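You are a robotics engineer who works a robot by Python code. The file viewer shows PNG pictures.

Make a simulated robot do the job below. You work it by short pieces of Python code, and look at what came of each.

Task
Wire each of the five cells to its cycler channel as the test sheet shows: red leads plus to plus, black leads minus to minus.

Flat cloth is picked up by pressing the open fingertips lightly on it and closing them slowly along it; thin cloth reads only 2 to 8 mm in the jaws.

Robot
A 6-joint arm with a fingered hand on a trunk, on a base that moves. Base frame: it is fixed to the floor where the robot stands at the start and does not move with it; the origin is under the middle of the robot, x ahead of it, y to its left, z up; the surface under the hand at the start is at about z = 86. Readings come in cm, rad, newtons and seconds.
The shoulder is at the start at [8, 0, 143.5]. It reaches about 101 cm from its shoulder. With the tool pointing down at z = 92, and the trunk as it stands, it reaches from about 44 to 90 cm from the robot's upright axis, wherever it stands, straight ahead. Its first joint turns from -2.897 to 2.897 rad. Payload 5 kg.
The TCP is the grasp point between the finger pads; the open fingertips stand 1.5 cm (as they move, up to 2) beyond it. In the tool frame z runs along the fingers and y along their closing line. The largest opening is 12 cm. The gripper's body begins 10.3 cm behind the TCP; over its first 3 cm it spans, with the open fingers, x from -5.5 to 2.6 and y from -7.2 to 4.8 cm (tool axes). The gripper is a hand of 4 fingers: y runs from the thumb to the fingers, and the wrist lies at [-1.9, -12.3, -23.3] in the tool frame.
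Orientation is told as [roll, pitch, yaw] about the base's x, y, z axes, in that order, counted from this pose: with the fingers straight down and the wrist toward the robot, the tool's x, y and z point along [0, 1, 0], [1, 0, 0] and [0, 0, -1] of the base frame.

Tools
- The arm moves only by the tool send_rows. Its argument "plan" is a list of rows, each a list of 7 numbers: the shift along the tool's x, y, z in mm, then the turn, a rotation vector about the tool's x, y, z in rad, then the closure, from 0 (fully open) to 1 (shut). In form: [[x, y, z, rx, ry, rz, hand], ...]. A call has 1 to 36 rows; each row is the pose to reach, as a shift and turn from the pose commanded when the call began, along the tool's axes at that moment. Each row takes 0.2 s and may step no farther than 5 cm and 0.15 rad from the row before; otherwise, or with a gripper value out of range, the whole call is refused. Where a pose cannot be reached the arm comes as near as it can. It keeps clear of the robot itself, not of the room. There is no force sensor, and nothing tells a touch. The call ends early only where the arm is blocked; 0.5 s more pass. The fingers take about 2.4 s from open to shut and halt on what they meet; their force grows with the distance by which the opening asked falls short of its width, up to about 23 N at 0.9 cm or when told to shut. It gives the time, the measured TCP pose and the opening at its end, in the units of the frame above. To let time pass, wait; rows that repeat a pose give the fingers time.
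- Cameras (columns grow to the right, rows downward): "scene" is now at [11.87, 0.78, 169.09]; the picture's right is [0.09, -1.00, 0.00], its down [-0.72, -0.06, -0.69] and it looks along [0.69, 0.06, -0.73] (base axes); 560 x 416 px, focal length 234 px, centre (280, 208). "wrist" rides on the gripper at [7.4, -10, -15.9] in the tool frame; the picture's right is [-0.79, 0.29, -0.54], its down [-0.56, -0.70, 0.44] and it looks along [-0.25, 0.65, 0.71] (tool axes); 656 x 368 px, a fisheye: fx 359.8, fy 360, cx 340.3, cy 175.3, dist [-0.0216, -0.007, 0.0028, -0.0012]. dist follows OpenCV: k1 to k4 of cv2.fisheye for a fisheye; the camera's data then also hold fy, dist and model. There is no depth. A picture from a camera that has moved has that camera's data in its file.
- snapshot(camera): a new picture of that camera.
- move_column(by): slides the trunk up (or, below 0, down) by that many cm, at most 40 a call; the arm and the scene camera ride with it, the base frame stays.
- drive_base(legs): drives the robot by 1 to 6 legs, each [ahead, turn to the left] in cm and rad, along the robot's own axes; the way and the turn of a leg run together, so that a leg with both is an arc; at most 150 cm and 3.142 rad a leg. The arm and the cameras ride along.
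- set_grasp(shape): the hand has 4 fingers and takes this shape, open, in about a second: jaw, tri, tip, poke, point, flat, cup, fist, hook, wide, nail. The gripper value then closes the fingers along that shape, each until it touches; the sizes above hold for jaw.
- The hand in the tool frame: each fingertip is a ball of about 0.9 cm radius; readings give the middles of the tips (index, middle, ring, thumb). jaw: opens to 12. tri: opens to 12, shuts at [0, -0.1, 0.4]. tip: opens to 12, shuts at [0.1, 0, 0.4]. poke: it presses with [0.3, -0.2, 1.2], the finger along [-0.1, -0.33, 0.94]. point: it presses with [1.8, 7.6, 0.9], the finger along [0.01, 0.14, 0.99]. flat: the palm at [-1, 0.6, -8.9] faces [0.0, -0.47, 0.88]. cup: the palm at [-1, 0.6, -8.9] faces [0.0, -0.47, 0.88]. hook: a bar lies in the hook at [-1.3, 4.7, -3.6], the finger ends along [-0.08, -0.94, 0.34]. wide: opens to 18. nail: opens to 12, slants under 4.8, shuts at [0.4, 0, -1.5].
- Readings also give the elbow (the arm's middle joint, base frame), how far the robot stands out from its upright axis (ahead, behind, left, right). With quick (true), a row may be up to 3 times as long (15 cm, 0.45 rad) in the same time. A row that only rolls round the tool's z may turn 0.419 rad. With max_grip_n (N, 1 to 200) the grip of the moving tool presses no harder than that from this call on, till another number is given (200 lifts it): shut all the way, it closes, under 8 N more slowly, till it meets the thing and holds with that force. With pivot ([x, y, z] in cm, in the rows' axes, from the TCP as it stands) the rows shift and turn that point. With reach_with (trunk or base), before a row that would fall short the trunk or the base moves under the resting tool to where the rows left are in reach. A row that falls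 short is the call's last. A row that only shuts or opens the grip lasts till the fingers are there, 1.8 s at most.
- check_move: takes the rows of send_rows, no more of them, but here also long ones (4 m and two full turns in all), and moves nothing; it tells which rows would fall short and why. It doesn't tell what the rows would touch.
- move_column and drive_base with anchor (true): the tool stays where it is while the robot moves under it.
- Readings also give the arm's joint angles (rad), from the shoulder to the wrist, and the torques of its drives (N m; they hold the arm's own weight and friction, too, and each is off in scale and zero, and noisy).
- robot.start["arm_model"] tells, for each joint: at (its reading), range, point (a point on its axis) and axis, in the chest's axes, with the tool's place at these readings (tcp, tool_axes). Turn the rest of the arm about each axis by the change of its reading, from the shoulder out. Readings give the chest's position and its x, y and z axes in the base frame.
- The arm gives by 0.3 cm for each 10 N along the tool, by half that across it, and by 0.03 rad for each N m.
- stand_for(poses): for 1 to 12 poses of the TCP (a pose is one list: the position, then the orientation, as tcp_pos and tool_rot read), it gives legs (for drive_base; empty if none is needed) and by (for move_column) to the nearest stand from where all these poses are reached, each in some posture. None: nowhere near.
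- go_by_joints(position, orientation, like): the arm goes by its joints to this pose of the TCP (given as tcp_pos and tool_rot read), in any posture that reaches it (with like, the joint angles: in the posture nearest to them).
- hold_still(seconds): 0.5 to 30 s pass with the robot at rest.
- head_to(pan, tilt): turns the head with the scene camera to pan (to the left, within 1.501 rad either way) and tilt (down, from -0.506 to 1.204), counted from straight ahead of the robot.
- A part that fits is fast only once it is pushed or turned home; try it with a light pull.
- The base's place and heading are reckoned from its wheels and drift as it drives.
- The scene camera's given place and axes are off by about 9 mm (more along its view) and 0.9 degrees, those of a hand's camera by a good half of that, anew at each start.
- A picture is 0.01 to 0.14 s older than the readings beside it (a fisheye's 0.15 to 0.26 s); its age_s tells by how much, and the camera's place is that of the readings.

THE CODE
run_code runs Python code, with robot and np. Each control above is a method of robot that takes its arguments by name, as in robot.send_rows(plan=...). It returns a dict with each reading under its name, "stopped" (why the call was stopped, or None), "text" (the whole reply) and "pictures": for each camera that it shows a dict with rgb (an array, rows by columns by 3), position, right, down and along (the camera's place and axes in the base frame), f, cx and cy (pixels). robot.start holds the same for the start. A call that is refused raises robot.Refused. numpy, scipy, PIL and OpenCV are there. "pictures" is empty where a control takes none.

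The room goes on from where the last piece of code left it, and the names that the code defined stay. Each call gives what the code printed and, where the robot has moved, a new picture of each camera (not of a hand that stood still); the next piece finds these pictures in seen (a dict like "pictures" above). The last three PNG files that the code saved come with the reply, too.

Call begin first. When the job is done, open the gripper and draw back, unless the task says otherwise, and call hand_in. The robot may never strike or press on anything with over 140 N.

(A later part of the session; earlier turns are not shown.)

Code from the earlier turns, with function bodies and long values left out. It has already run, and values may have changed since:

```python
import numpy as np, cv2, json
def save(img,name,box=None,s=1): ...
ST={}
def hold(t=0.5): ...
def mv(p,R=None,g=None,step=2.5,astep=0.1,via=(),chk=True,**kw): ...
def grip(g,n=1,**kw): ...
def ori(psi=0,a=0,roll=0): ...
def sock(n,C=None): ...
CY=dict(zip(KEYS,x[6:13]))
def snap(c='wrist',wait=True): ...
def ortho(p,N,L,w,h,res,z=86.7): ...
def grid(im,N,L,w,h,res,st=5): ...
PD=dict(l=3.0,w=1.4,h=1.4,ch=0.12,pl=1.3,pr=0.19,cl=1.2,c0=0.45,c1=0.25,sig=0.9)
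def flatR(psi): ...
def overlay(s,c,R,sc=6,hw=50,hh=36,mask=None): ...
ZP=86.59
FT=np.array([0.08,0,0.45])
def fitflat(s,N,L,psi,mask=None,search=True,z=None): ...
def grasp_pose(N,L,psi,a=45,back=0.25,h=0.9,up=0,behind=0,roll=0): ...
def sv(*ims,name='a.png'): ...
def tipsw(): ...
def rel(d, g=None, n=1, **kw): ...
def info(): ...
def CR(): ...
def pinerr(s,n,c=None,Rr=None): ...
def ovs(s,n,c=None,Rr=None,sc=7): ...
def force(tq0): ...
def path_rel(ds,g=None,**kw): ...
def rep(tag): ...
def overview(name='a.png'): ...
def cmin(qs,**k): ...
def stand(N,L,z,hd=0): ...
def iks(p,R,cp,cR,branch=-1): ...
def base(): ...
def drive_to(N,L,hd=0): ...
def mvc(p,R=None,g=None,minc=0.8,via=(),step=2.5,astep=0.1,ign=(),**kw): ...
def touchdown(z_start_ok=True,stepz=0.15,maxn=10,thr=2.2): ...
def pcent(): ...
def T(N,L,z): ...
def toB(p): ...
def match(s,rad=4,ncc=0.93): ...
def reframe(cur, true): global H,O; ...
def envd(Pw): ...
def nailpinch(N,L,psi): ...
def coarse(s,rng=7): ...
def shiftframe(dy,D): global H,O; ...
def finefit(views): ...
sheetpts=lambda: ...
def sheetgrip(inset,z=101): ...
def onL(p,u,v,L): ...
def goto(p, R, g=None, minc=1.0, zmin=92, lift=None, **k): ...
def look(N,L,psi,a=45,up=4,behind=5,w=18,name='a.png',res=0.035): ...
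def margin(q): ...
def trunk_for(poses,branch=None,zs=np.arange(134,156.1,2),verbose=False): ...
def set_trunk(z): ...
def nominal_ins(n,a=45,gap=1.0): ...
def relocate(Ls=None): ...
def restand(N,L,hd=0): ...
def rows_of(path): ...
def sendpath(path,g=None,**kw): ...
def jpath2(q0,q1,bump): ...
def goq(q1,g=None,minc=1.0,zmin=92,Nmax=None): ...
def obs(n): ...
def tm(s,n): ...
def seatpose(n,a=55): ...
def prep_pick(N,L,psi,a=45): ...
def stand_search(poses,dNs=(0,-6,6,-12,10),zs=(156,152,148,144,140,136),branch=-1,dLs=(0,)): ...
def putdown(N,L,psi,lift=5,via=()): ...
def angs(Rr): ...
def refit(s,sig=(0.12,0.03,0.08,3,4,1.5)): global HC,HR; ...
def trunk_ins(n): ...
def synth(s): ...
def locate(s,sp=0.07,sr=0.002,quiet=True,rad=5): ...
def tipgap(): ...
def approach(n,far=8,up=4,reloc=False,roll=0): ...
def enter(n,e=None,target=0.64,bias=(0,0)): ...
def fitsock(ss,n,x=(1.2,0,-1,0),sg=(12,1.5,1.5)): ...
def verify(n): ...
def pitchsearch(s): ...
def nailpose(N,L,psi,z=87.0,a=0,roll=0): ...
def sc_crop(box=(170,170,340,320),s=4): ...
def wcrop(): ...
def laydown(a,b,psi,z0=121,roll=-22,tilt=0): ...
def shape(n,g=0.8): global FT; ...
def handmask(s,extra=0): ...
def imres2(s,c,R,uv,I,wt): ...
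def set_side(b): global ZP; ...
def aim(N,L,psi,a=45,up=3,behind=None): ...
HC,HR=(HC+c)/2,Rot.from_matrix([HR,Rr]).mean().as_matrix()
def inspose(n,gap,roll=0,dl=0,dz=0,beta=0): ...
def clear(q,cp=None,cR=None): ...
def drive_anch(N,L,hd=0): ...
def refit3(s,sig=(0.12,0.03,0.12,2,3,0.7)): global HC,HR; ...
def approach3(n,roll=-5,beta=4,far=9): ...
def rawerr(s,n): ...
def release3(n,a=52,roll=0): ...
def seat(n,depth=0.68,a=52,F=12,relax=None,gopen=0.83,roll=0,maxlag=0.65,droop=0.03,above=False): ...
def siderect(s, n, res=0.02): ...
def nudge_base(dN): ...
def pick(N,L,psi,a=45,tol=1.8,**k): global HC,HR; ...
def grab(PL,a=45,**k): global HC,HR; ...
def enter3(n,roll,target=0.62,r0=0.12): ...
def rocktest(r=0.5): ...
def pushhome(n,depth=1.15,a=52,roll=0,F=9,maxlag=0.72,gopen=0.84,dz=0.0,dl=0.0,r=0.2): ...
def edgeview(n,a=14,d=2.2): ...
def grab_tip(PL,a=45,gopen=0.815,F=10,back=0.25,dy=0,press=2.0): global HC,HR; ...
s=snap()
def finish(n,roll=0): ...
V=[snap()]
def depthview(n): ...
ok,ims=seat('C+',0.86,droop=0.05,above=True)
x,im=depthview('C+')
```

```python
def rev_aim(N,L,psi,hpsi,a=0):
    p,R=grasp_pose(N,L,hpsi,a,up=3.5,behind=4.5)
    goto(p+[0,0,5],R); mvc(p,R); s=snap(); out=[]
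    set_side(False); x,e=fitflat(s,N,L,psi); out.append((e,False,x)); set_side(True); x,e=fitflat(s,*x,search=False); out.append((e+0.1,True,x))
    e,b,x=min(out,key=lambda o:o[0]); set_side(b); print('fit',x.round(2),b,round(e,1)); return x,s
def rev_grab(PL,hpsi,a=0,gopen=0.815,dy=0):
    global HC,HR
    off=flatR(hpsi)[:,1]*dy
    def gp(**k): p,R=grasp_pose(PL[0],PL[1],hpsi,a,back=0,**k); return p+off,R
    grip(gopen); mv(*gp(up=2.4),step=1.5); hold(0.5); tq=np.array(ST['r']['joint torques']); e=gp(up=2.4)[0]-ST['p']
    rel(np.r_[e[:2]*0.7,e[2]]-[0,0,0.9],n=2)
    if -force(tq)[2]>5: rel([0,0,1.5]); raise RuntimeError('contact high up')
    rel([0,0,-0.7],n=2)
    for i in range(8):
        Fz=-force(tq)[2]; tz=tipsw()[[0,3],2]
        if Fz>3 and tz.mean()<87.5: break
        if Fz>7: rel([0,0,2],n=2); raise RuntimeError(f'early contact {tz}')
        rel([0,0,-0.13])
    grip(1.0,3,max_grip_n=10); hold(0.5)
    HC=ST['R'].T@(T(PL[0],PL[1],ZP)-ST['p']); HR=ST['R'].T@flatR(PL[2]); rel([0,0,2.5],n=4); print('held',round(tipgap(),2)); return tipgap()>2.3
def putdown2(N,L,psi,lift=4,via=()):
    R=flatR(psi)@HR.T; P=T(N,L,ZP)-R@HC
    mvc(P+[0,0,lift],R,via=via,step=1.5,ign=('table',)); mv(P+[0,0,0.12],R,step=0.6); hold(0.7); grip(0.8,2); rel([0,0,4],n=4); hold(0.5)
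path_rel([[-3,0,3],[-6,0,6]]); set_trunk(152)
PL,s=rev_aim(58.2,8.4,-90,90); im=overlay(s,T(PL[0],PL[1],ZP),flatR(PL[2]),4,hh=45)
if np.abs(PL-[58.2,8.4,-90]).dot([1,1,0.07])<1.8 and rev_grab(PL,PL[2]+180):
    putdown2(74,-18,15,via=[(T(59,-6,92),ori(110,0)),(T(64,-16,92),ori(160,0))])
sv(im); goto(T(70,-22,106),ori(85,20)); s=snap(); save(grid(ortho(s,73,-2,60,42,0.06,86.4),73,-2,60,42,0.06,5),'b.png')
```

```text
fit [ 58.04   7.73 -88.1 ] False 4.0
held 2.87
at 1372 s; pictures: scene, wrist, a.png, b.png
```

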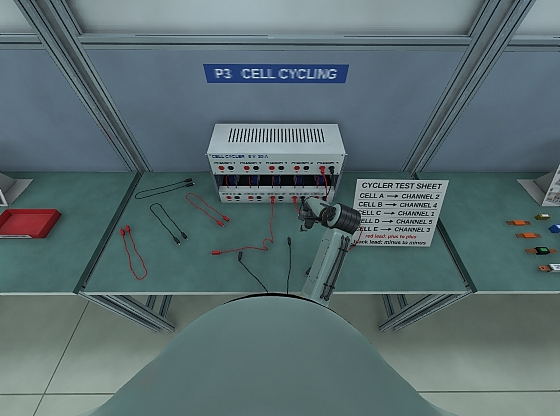

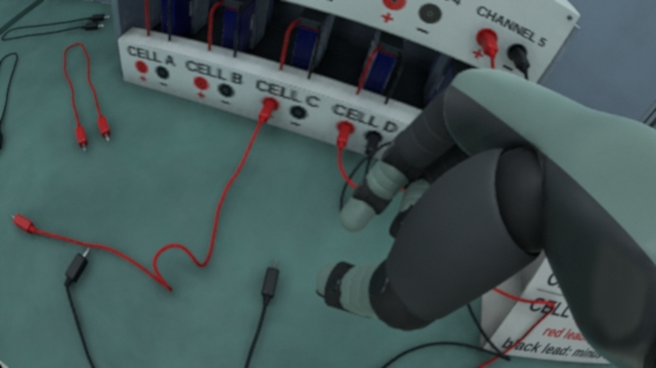

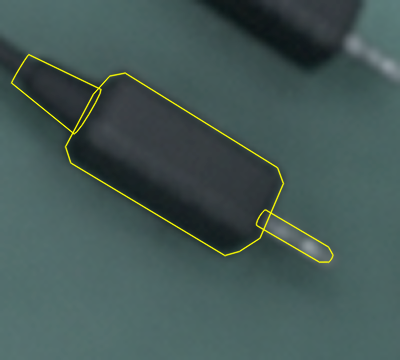

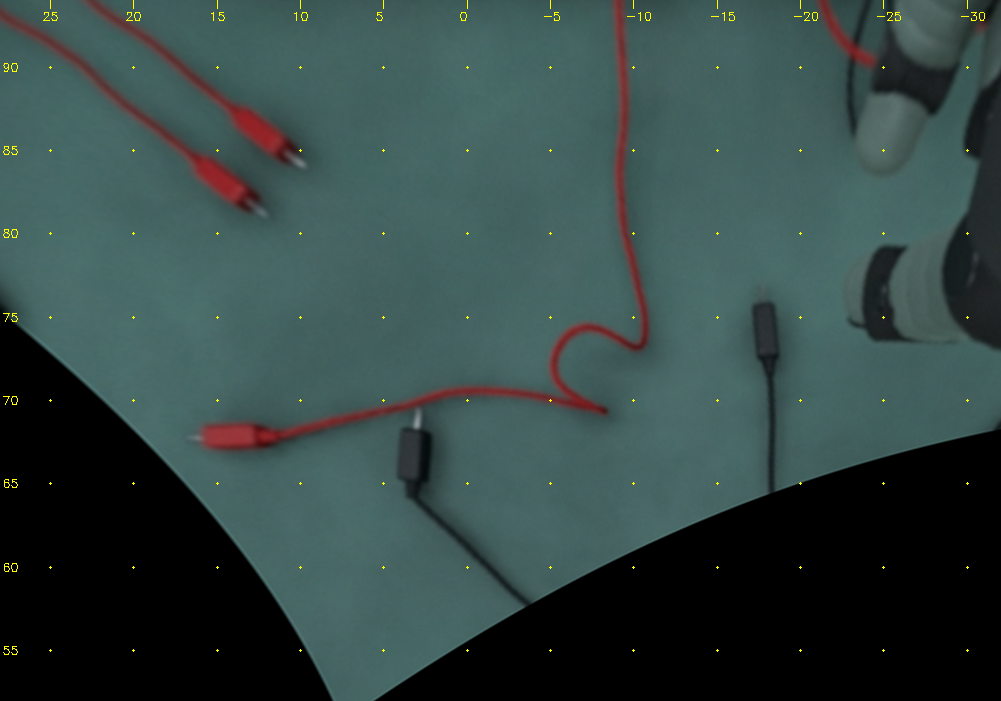

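```python
import inspect
info()
```

```text
tcp [ 70.28 -21.93 106.13] tipz [105.71 105.87] tips [0.08, 2.18, 0.46] [-0.04, -2.28, 0.27] gap 2.4 tq [-0.04, 13.76, -0.07, 14.57, 1.29, 0.93, -0.2] None
at 1372 s; pictures: none, as the robot has not moved
```

```python
S=overview('a.png'); save(S['rgb'],'b.png') if isinstance(S,dict) and 'rgb' in S else print(type(S))
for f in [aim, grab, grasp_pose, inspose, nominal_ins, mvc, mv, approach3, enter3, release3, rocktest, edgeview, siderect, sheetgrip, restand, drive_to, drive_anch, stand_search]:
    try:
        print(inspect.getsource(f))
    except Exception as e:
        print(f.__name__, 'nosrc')
```

```text
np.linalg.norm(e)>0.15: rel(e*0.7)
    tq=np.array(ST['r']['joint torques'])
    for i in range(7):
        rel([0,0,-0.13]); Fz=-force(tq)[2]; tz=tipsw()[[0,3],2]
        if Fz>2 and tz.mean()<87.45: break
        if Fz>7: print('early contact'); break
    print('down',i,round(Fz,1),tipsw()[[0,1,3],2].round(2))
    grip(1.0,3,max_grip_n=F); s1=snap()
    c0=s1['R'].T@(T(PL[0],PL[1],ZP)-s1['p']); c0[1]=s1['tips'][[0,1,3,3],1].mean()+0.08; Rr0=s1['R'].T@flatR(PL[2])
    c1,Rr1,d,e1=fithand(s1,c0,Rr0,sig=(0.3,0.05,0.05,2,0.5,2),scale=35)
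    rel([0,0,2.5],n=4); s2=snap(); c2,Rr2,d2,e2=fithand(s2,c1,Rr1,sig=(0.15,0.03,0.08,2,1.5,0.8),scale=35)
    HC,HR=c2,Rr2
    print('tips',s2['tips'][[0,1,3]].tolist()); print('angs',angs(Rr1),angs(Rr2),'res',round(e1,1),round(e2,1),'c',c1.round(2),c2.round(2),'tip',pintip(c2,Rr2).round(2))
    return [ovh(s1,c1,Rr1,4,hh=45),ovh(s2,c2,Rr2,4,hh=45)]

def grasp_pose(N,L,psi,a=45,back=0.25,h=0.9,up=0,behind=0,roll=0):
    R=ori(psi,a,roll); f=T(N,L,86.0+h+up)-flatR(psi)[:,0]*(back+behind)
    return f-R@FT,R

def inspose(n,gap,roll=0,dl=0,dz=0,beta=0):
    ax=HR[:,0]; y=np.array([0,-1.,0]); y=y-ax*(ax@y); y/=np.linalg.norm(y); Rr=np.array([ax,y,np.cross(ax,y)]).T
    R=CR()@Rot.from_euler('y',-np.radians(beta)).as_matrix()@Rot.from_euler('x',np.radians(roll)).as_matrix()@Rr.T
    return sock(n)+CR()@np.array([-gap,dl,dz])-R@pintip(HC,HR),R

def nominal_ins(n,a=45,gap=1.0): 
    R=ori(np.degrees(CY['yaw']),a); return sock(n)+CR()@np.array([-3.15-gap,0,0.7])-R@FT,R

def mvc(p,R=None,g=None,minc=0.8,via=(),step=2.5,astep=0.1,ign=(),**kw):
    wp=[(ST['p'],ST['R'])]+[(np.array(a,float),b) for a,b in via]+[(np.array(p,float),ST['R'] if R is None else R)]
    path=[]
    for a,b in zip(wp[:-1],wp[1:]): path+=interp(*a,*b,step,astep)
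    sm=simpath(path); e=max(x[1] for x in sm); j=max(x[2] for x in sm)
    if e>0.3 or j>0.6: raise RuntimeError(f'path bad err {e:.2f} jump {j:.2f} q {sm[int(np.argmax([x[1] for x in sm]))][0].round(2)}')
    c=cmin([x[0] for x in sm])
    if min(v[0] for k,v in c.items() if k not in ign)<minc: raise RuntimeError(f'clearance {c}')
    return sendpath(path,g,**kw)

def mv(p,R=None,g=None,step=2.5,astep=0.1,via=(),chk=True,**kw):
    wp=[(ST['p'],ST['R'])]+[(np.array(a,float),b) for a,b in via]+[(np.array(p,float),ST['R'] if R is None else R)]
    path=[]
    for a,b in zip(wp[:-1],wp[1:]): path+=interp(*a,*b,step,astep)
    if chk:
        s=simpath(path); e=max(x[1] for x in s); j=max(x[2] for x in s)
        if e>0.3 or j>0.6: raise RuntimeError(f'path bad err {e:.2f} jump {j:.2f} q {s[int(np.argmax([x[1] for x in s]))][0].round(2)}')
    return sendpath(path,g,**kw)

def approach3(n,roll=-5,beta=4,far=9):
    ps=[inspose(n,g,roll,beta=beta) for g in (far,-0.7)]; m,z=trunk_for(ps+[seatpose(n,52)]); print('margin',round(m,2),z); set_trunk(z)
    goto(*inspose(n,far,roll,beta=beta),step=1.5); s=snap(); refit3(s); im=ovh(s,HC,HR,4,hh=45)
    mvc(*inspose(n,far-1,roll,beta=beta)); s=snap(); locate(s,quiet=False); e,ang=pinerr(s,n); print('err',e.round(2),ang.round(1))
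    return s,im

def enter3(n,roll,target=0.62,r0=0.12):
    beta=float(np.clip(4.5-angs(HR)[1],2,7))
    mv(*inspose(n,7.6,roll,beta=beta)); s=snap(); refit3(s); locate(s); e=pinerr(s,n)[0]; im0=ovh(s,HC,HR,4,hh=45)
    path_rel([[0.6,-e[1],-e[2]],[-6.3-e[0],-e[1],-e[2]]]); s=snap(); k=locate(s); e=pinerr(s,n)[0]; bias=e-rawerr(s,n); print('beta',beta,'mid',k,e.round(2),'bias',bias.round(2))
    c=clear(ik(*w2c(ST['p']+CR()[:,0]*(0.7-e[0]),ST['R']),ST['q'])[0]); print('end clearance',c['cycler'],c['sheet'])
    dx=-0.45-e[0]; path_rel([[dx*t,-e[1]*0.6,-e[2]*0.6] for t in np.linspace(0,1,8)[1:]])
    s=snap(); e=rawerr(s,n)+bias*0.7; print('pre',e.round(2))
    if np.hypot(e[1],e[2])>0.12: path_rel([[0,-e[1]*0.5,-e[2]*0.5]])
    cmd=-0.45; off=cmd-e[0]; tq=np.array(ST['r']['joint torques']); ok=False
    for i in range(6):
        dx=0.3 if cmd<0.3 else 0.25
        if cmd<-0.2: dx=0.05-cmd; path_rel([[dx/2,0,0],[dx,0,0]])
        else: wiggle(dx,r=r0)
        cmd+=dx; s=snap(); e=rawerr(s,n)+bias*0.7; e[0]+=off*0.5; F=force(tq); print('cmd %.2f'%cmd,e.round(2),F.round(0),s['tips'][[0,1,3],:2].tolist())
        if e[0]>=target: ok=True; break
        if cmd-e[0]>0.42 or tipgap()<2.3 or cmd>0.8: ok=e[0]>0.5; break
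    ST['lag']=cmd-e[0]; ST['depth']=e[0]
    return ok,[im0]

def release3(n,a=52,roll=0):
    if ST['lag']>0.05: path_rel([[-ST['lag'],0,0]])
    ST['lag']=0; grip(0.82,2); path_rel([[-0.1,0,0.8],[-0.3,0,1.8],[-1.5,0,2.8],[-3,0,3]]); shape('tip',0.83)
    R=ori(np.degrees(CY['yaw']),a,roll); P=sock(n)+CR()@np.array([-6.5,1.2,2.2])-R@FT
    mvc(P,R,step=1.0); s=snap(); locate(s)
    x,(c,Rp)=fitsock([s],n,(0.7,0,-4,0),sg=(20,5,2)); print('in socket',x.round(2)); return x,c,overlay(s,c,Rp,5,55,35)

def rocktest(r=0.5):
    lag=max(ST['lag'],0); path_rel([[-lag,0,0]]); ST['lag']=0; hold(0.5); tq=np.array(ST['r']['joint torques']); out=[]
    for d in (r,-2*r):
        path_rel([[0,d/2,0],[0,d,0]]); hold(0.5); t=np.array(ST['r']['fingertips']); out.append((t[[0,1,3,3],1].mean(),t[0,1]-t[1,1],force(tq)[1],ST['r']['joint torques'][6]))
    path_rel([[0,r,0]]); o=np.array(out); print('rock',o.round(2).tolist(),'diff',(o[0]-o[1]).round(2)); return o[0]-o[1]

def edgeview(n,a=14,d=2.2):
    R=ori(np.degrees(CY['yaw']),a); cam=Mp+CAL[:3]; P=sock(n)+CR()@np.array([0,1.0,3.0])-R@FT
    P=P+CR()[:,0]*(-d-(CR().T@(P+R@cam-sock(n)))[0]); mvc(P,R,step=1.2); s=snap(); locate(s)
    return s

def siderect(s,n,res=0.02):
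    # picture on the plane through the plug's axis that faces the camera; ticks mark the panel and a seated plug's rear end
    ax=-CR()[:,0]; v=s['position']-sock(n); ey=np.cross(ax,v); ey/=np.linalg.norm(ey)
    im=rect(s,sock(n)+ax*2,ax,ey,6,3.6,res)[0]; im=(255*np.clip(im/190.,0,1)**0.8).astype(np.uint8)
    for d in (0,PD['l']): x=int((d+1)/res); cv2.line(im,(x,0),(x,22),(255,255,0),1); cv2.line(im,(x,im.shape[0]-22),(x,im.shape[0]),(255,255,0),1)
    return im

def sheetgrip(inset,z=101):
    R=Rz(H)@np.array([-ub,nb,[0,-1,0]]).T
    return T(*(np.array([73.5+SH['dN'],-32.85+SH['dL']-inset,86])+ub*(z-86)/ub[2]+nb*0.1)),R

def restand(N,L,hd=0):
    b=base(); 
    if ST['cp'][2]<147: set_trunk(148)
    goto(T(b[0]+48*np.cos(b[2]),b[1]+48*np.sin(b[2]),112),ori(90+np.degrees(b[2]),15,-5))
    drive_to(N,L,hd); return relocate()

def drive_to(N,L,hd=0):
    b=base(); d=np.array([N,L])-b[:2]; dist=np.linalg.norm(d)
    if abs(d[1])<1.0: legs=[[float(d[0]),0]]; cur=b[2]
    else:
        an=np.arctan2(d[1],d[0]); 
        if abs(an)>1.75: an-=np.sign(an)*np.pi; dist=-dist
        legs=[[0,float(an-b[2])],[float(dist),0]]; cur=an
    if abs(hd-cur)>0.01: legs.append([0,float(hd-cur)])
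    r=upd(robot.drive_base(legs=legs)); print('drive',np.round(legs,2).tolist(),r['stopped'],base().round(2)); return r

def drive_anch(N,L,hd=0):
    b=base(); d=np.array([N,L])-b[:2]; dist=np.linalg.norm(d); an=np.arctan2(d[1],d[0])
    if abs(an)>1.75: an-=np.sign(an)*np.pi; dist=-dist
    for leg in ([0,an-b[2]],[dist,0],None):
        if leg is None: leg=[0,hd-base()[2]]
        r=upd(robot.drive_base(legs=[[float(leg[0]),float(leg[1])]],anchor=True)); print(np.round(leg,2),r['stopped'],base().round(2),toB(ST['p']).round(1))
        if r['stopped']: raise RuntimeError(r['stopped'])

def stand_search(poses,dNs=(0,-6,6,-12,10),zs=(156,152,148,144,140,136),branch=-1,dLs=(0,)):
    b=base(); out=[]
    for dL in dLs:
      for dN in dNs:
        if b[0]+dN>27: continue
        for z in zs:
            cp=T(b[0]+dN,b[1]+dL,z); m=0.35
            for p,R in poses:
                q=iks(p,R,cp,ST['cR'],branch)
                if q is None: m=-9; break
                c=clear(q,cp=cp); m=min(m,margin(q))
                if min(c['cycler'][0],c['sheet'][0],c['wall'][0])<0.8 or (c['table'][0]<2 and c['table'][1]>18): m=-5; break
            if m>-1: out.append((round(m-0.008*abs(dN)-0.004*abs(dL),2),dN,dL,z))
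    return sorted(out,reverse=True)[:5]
at 1373 s; pictures: scene, wrist, a.png, b.png
```

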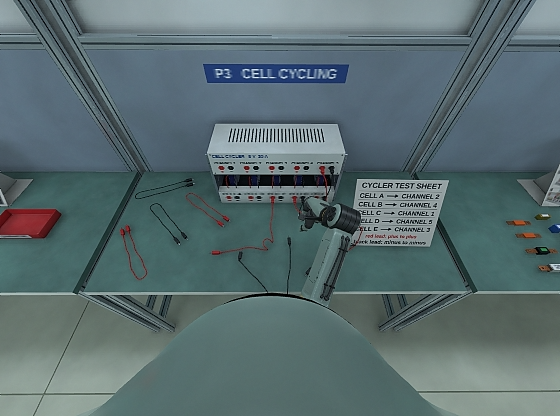

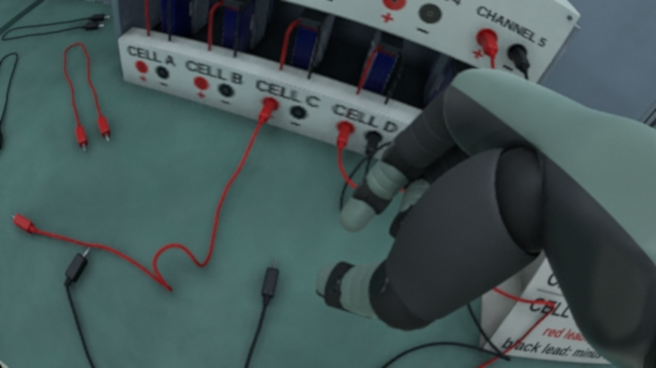

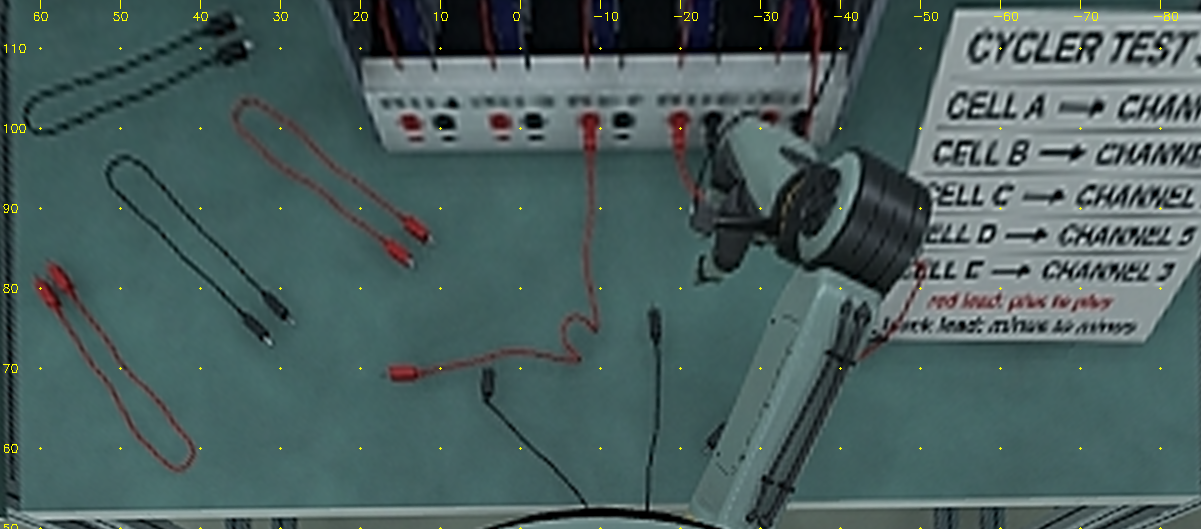

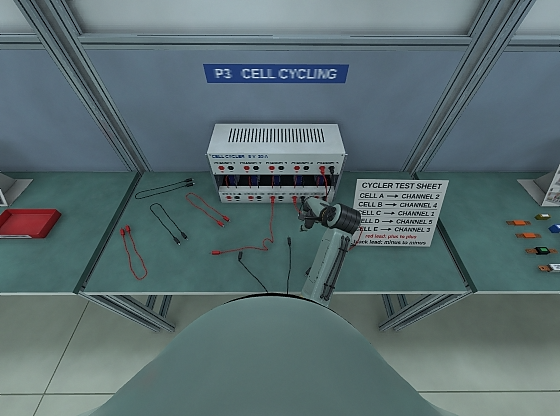

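```python
z=prep_pick(74.2,-17.9,3); set_trunk(z); ok=pick(74.2,-17.9,3,45); print(ok); info()
```

```text
pick margin 0.19 134.0
res flat/side 3.95 4.54
fit [ 74.11 -17.81   4.79] flat
down 7 0.8 [87.2  87.37]
tips [[0.18, 1.43, 0.51], [0.1, -1.52, 0.37]]
angs [-0.8 45.5] [ 2.  48.3] res 7.5 4.4 c [-0.01 -0.01  1.21] [-0.06 -0.02  1.15] tip [ 1.84 -0.12  3.28]
True
tcp [ 73.47 -17.62  89.73] tipz [89.5  89.54] tips [0.18, 1.43, 0.51] [0.1, -1.52, 0.37] gap 1.02 tq [-1.13, 10.26, 0.19, 14.21, -1.83, 0.97, -0.15] None
at 1392 s; pictures: scene, wrist, a.png
```

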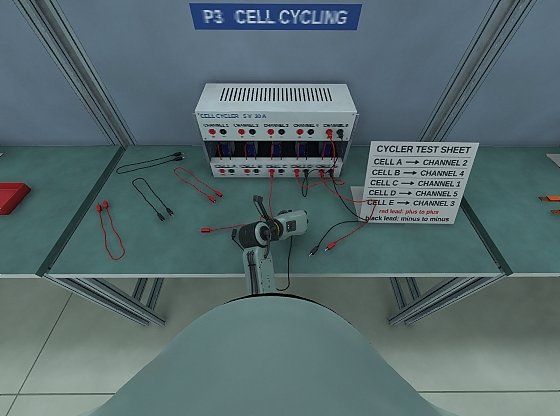

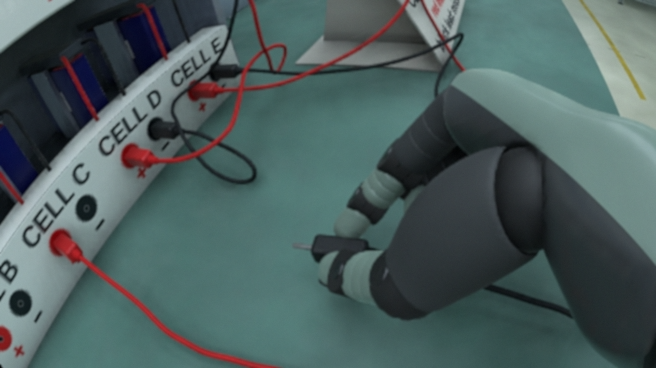

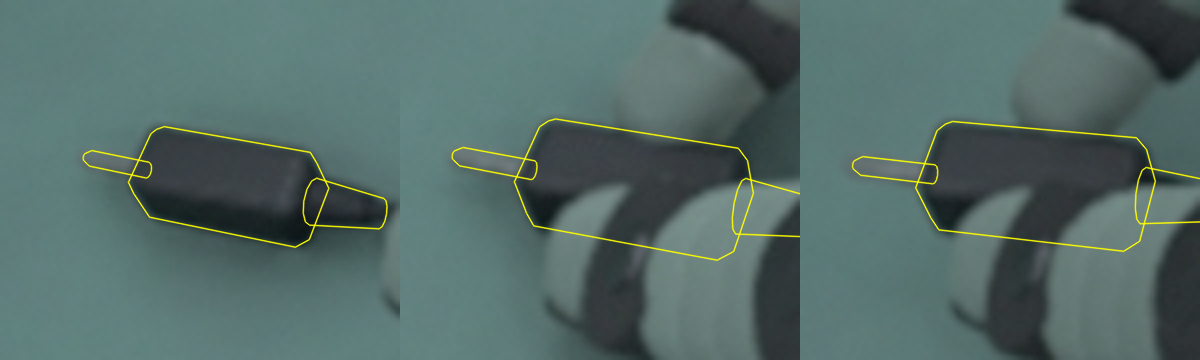

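```python
n='C-'; rel([0,0,2.5],n=3); trunk_ins(n); s,im=approach(n,up=2.5,roll=6); sv(im,ovs(s,n,sc=3)); info()
```

```text
ins margin 0.35 134.0
refit [-0.7 45.8] c [0.01 0.02 1.21] tip [2.   0.06 3.26] res 7.5 gap 1.04
refit [-0.4 45.2] c [-0.01  0.02  1.21] tip [2.01 0.04 3.24] res 6.6 gap 1.04
loc 5 [-0.01  0.07 -0.05] [0.6 0.3 0.1] rms 0.11
err [-1.15  0.13  0.13] [0.2 0. ] [[0.18, 1.43, 0.51], [0.16, -1.5, 0.33]]
tcp [ 91.95 -13.72  90.89] tipz [90.51 90.93] tips [0.18, 1.43, 0.51] [0.16, -1.5, 0.33] gap 1.04 tq [-1.03, 19.55, 0.0, 14.86, -1.93, 0.81, -0.08] None
at 1398 s; pictures: scene, wrist, a.png
```

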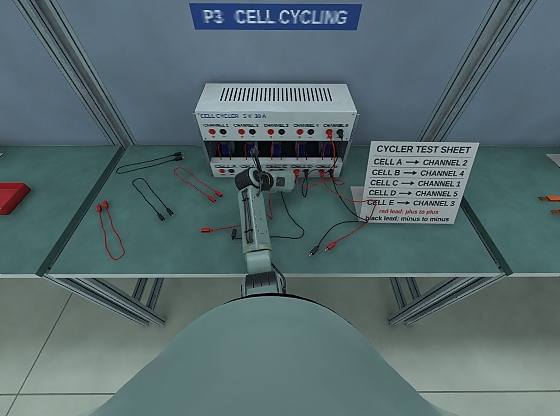

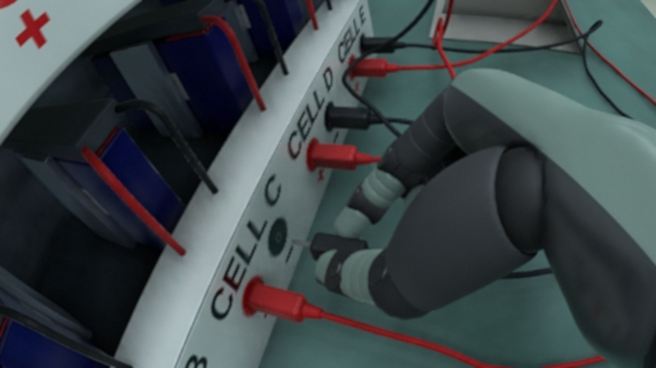

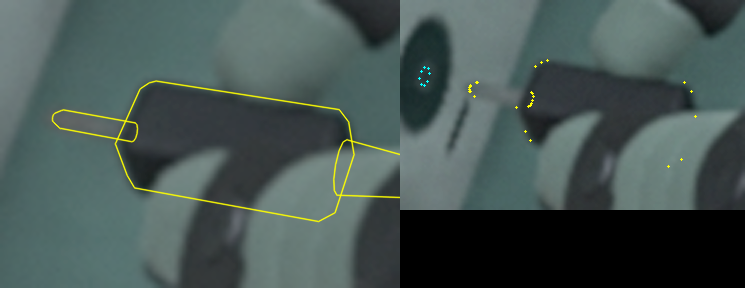

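```python
ok,ims=enter(n,pinerr(s,n)[0]); print(ok,ST['depth'])
if ok:
    ok2,ims2=seat(n,roll=12); print(ok2); path_rel([[-0.3,0,0.8],[-1.5,0,2]]); x,im=depthview(n); sv(*ims2,im)
else: sv(*ims)
```

```text
pre [-0.31  0.02 -0.01]
cmd 0.05 [-0.04  0.03 -0.04] [ 1. -0. -0.] 2.75
cmd 0.35 [ 0.36 -0.05 -0.08] [ 3.  0. -1.] 2.75
cmd 0.60 [ 0.48 -0.04  0.02] [ 3.  1. -0.] 2.75
cmd 0.85 [ 0.82 -0.03 -0.04] [ 4.  1. -1.] 2.82
True 0.8159004106551923
(few patches)(few patches)regrip at [-2.51 -0.07  0.01] [ 3.  1. -3.]
(few patches)(few patches)(few patches)(few patches)(few patches)(few patches)-2.39/0.18/1N -2.29/0.38/5N -2.12/0.41/11N -1.92/0.41/7N -1.82/0.51/10N -1.68/0.57/11N -1.58/0.67/13N [-1.58  0.04  0.06] [[0.22, 1.35], [-0.25, -1.33]]
(few patches)True
depth C- [ 1.15  0.48  1.85 -1.75]
at 1436 s; pictures: scene, wrist, a.png
```

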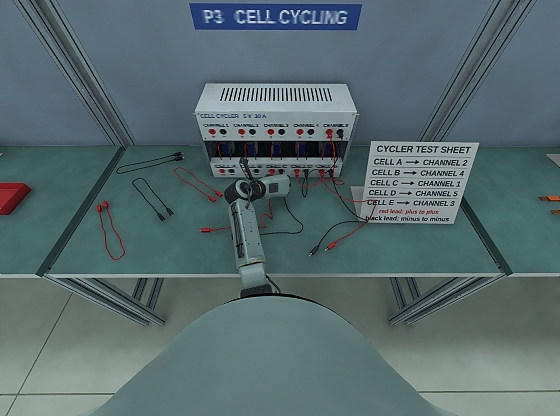

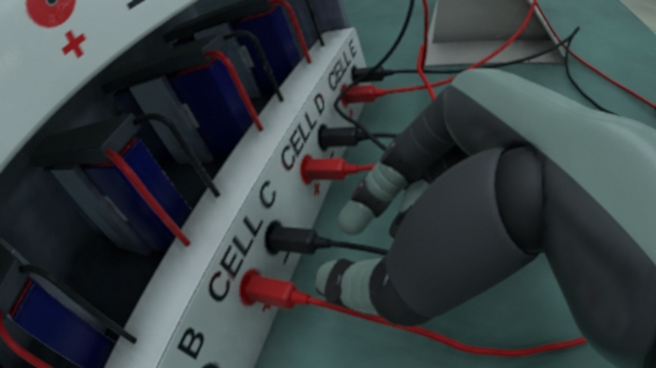

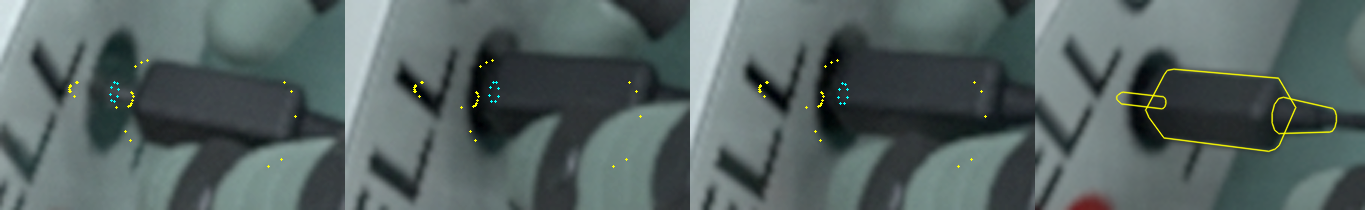

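```python
ims=pushhome(n,1.2,roll=12); x,im=depthview(n); sv(*ims,im); s=edgeview(n); save(np.hstack([siderect(s,'C-'),siderect(s,'C+'),siderect(s,'D+')]),'b.png')
```

```text
(few patches)(few patches)behind at [-4.17  0.03 -0.09] [[0.14, 1.01, 0.65], [0.03, -0.99, 0.36]]
(few patches)-4.08/0.19/3N/2.0 -4.00/0.38/8N/2.0 -3.92/0.58/11N/2.0 -3.85/0.79/17N/2.0 [-3.85 -0.18  0.05] [[0.14, 1.01], [-0.33, -1.04]]
depth C- [1.19 1.11 1.44 0.  ]
Traceback (most recent call last):
  File "code131", line 1, in <module>
    ims=pushhome(n,1.2,roll=12); x,im=depthview(n); sv(*ims,im); s=edgeview(n); save(np.hstack([siderect(s,'C-'),siderect(s,'C+'),siderect(s,'D+')]),'b.png')
                                                                   ~~~~~~~~^^^
  File "code119", line 26, in edgeview
    P=P+CR()[:,0]*(-d-(CR().T@(P+R@cam-sock(n)))[0]); mvc(P,R,step=1.2); s=snap(); locate(s)
                                                      ~~~^^^^^^^^^^^^^^
  File "code38", line 10, in mvc
    if min(v[0] for k,v in c.items() if k not in ign)<minc: raise RuntimeError(f'clearance {c}')
                                                            ^^^^^^^^^^^^^^^^^^^^^^^^^^^^^^^^^^^^
RuntimeError: clearance {'cycler': (0.1, 21), 'sheet': (26.7, 4), 'wall': (22.5, 21), 'table': (6.0, 6)}
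at 1456 s; pictures: scene, wrist, a.png
```

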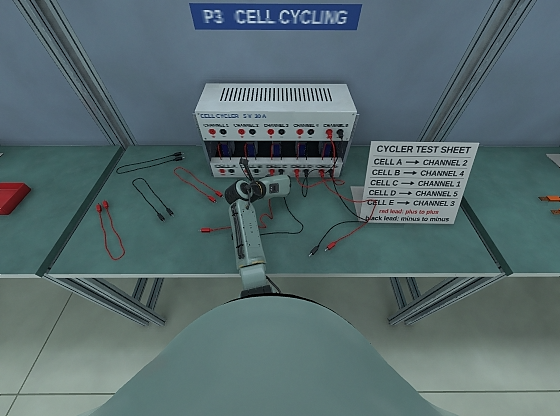

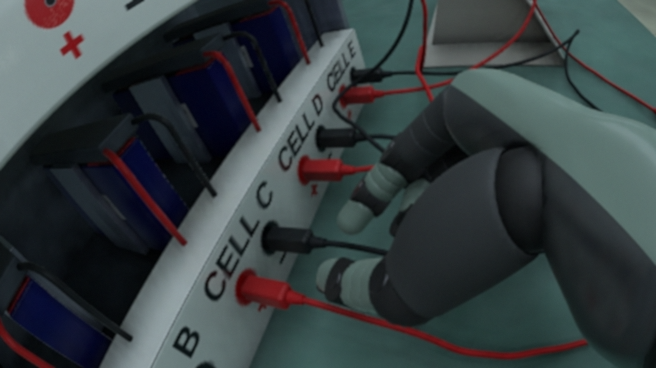

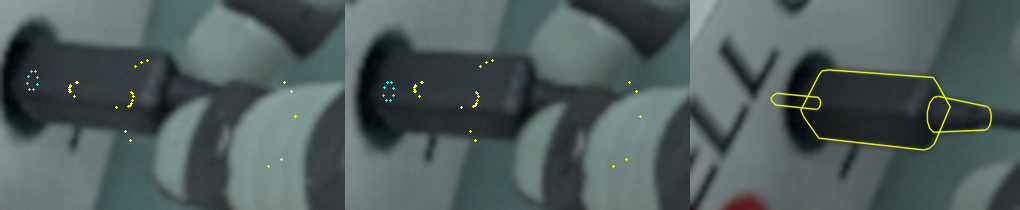

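```python
s=snap(); locate(s,quiet=False)
for m in ['C+','C-','D+','D-']:
    x,(c,Rp)=fitsock([s],m); print(m,x.round(2))
save(np.vstack([np.hstack([siderect(s,'C-'),siderect(s,'C+')]),np.hstack([siderect(s,'D-'),siderect(s,'D+')])]),'b.png')
print(PD)
```

```text
loc 4 [ 0.04  0.1  -0.02] [ 1.1 -0.1 -0. ] rms 0.06
C+ [ 1.38  3.47 -4.61  1.51]
C- [ 1.16 -0.41  2.41 -0.56]
D+ [ 1.26 -8.69 -1.46  3.2 ]
D- [ 1.18  3.55  1.15 -2.02]
{'l': np.float64(3.142155579090401), 'w': np.float64(1.389511731865519), 'h': np.float64(1.1553873336912939), 'ch': np.float64(0.18605751867186862), 'pl': np.float64(1.2879647588406804), 'pr': 0.14, 'cl': 1.2, 'c0': np.float64(0.39341423229787664), 'c1': 0.25, 'sig': np.float64(1.2721645253918406)}
at 1456 s; pictures: scene, wrist, b.png
```

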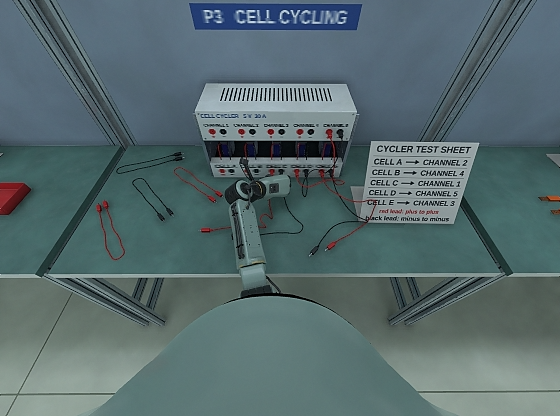

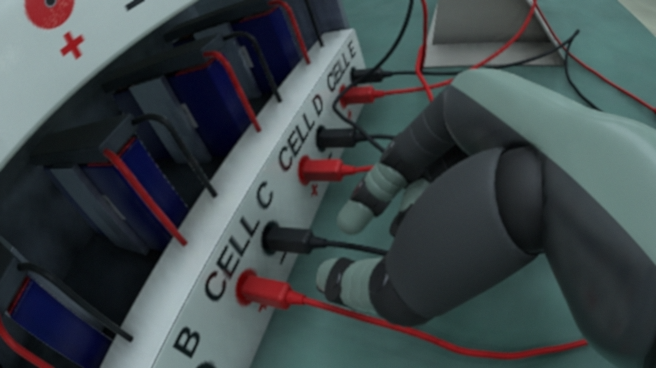

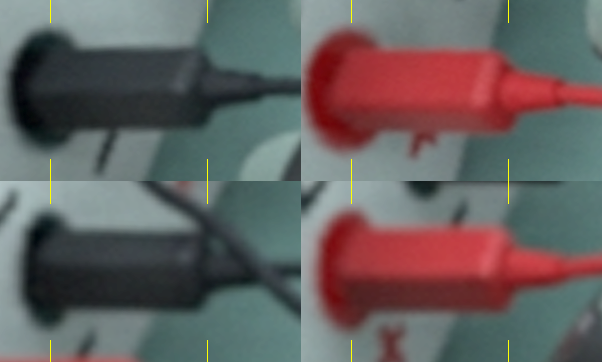

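```python
path_rel([[-1,0,2],[-3,0,4],[-6,0,6]]); set_trunk(146); goto(T(66,-22,108),ori(80,20)); S=overview('a.png'); info()
```

```text
tcp [ 66.12 -22.29 107.98] tipz [107.52 107.69] tips [0.16, 1.85, 0.55] [-0.06, -1.87, 0.29] gap 2.04 tq [-1.13, 12.43, -1.25, 12.39, 0.86, 1.03, 0.01] None
at 1464 s; pictures: scene, wrist, a.png
```

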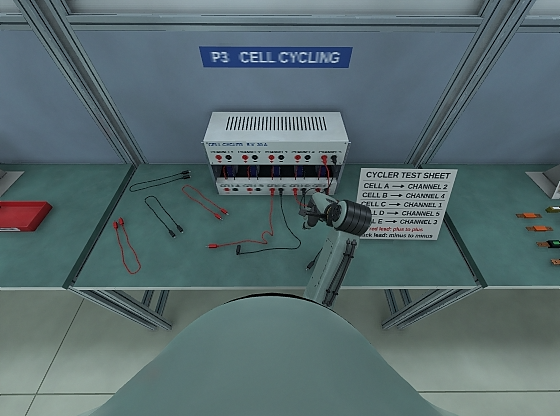

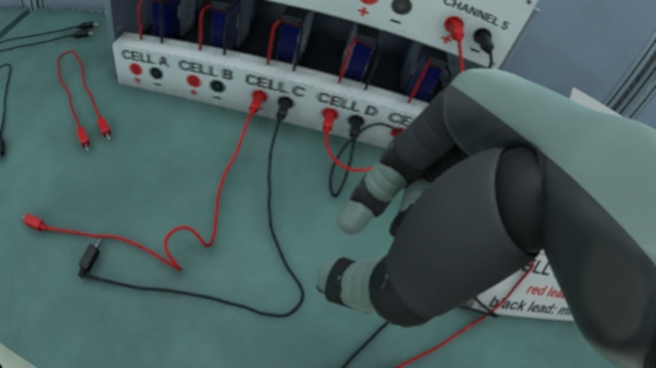

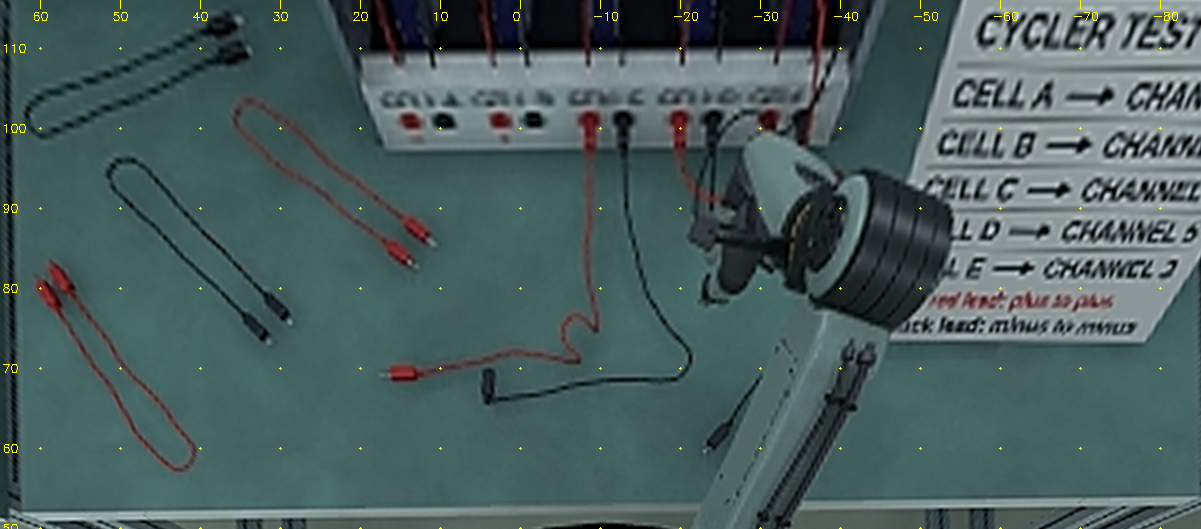

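```python
print(base())
```

```text
[ 1.09241368e+01 -1.37089911e+01  1.13032685e-02]
at 1464 s; pictures: none, as the robot has not moved
```

```python
m,z=trunk_for([grasp_pose(85.7,12.1,52,0,up=8,behind=4),grasp_pose(85.7,12.1,52,0),grasp_pose(81,3,170,0),grasp_pose(81,3,170,0,up=5)]); print(m,z)
set_trunk(z)
PL,s=rev_aim(85.7,12.1,-128,52)
sv(overlay(s,T(PL[0],PL[1],ZP),flatR(PL[2]),4,hh=45),grid(ortho(s,84,13,14,14,0.035,86.8),84,13,14,14,0.035,2))
```

```text
0.3495599999999999 146.0
fit [  85.66   11.8  -128.15] False 4.6
at 1469 s; pictures: scene, wrist, a.png
```

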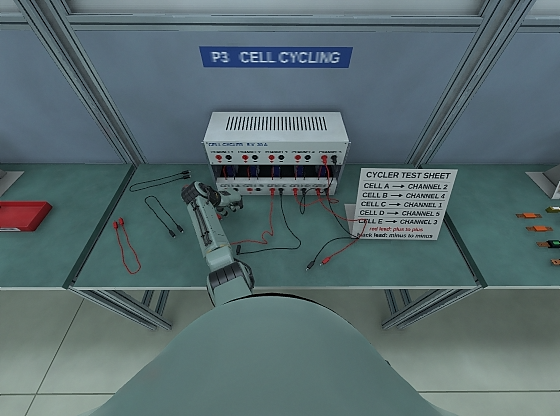

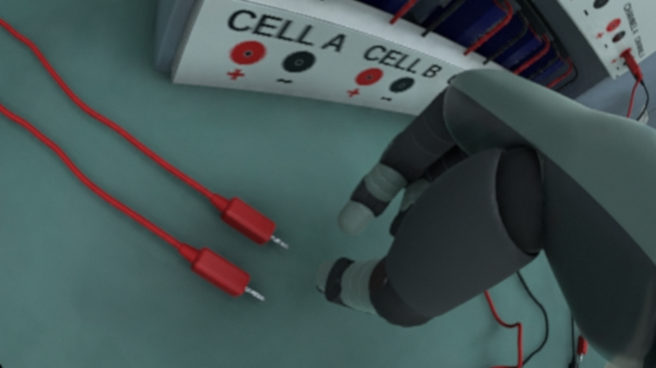

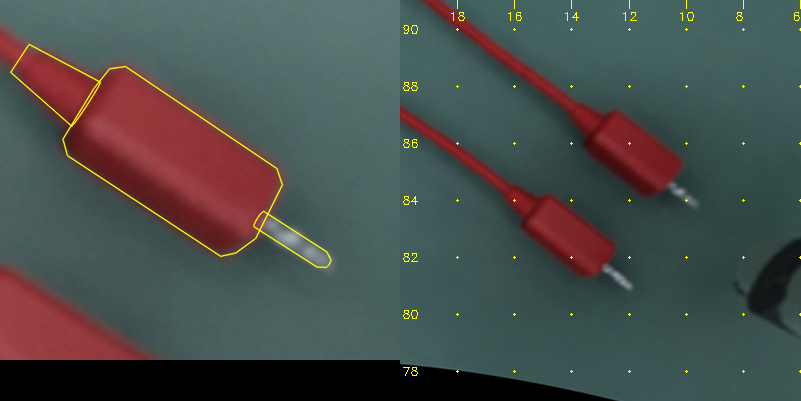

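```python
ok=rev_grab(PL,PL[2]+180)
def pp(N,L,psi,up):
    R=flatR(psi)@HR.T; return T(N,L,ZP+up)-R@HC,R
if ok:
    putdown2(82,1.5,-6,lift=2.5,via=[pp(81,7,-80,3)])
    goto(T(72,-8,104),ori(110,15)); s=snap(); save(grid(ortho(s,82,6,30,24,0.04,86.8),82,6,30,24,0.04,2),'a.png')
```

```text
held 2.83
at 1493 s; pictures: scene, wrist, a.png
```

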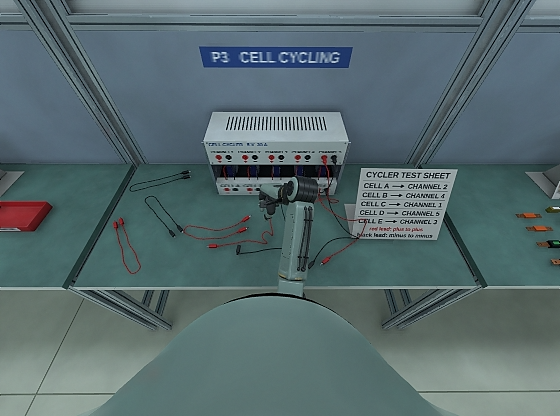

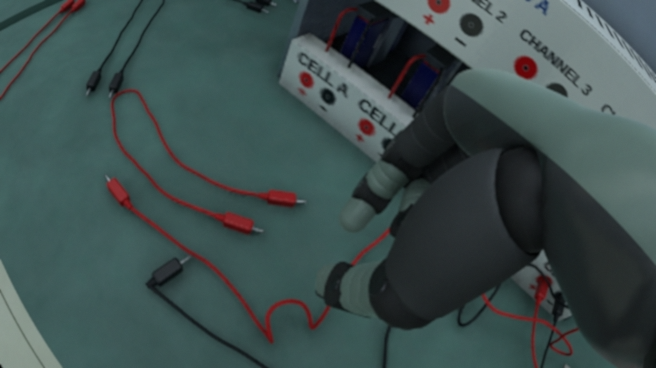

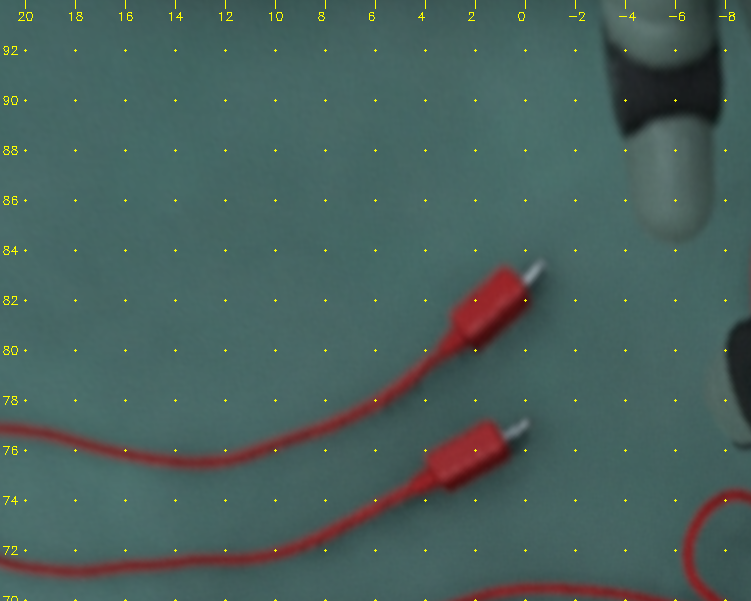

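```python
def feas(N,L,a,psis,bL=None,bN=None,zs=(134,142,150,156)):
    b=base(); bN=b[0] if bN is None else bN; bL=b[1] if bL is None else bL; out=[]
    for psi in psis:
        best=(-9,None,None)
        for br in (-1,1):
            for z in zs:
                cp=T(bN,bL,z); p,R=grasp_pose(N,L,psi,a); q=iks(p,R,cp,ST['cR'],br)
                if q is None: continue
                c=clear(q,cp=cp); m=margin(q)
                if min(c['cycler'][0],c['sheet'][0],c['wall'][0])<0.8 or (c['table'][0]<2 and c['table'][1]>18): m=-5
                if m>best[0]: best=(round(float(m),2),br,z)
        out.append((psi,)+best)
    print(a,out)
import time; t0=time.time()
feas(82,1.4,45,[-60,-45,-30,-20]); feas(82,1.4,0,[-60,-45,-30,170,185,200]); print(time.time()-t0, ST['q'].round(2))
```

```text
45 [(-60, -9, None, None), (-45, -9, None, None), (-30, 0.14, -1, 134), (-20, 0.37, 1, 142)]
0 [(-60, -9, None, None), (-45, -9, None, None), (-30, -9, None, None), (170, 0.53, -1, 142), (185, 0.37, -1, 142), (200, 0.24, -1, 134)]
14.787657737731934 [ 0.15  0.3   0.    1.93  0.49 -1.7  -0.2 ]
at 1493 s; pictures: none, as the robot has not moved
```

```python
feas(82,1.4,0,[210,220,230,245],zs=(134,142)); feas(80,5,0,[210,220,230],zs=(134,142))
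```

```text
0 [(210, -9, None, None), (220, -9, None, None), (230, -9, None, None), (245, -9, None, None)]
0 [(210, 0.19, 1, 134), (220, -9, None, None), (230, -9, None, None)]
at 1493 s; pictures: none, as the robot has not moved
```

```python
r=restand(14,10); print(base())
```

```text
drive [[0.0, 1.43], [23.96, 0.0], [0.0, -1.44]] None [13.86  9.89 -0.02]
coarse 542.0 0.0 [0.6 0.2 0. ]
[24, 26] [-1.161 -0.601  0.016 -0.   ] 0.21
[24, 28] [ 0.006 -0.001  0.014  0.   ] 0.12
[25, 28] [0.001 0.001 0.013 0.   ] 0.15
base [14.54 10.16 -0.02]
[14.53672396 10.16472162 -0.01970941]
at 1511 s; pictures: scene, wrist
```

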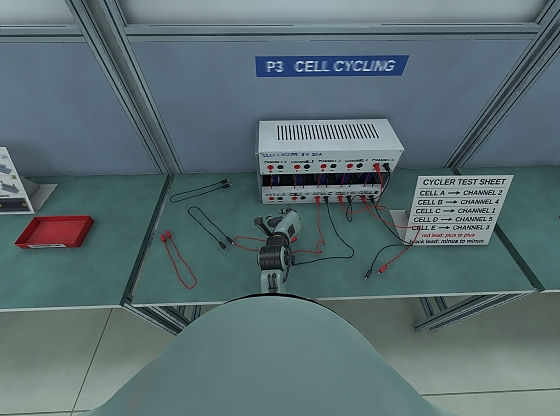

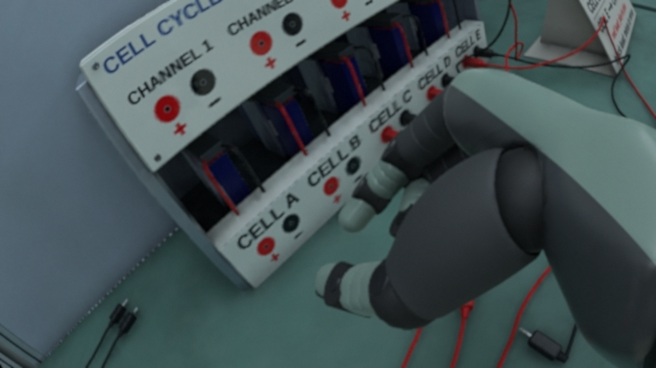

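```python
z=prep_pick(81.7,1.4,-42); set_trunk(z); ok=pick(81.7,1.4,-42,45); print(ok); info()
```

```text
pick margin 0.1 146.0
res flat/side 7.19 9.06
fit [ 81.93   1.65 -48.38] flat
Traceback (most recent call last):
  File "code140", line 1, in <module>
    z=prep_pick(81.7,1.4,-42); set_trunk(z); ok=pick(81.7,1.4,-42,45); print(ok); info()
                                                ~~~~^^^^^^^^^^^^^^^^^
  File "code114", line 11, in pick
    sv(im,*grab(PL,a,**k)); return tipgap()>2.3
           ~~~~^^^^^^^^^^
  File "code114", line 15, in grab
    if ST['r']['shape']!='tri': return _grab(PL,a,**k)
                                       ~~~~~^^^^^^^^^^
  File "code121", line 15, in grab_tip
    if Fz>7: rel([0,0,2],n=2); raise RuntimeError(f'early contact {tz}')
                               ^^^^^^^^^^^^^^^^^^^^^^^^^^^^^^^^^^^^^^^^^
RuntimeError: early contact [87.89884359 87.81262425]
at 1524 s; pictures: scene, wrist
```

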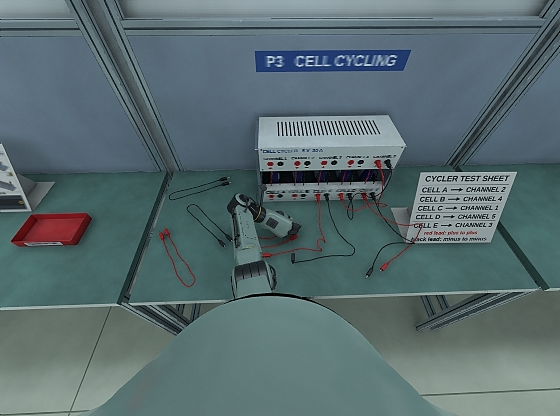

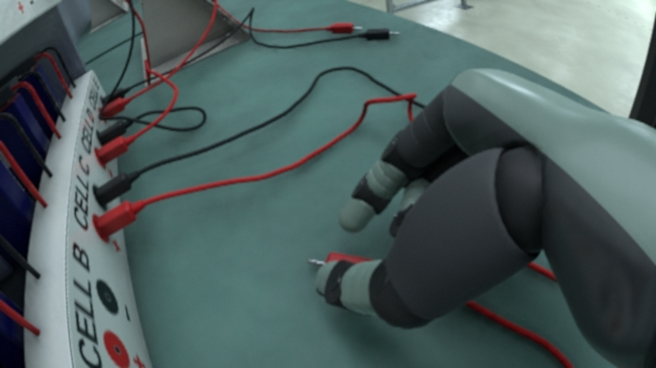

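```python
print(np.array([toB(t) for t in tipsw()]).round(1)); print(ST['q'].round(2), clear(ST['q']))
s=snap(); save(grid(ortho(s,80,2,24,20,0.035,86.8),80,2,24,20,0.035,2),'a.png')
```

```text
[[ 83.  -16.3  89.5]
 [ 82.4 -10.6  92.8]
 [ 81.7  -8.5  91.9]
 [ 86.4 -14.1  89.4]]
[-0.25  0.56  0.    0.88 -0.92 -1.75  2.9 ] {'cycler': (8.1, 21), 'sheet': (43.7, 1), 'wall': (30.8, 21), 'table': (3.7, 6)}
at 1524 s; pictures: scene, wrist, a.png
```

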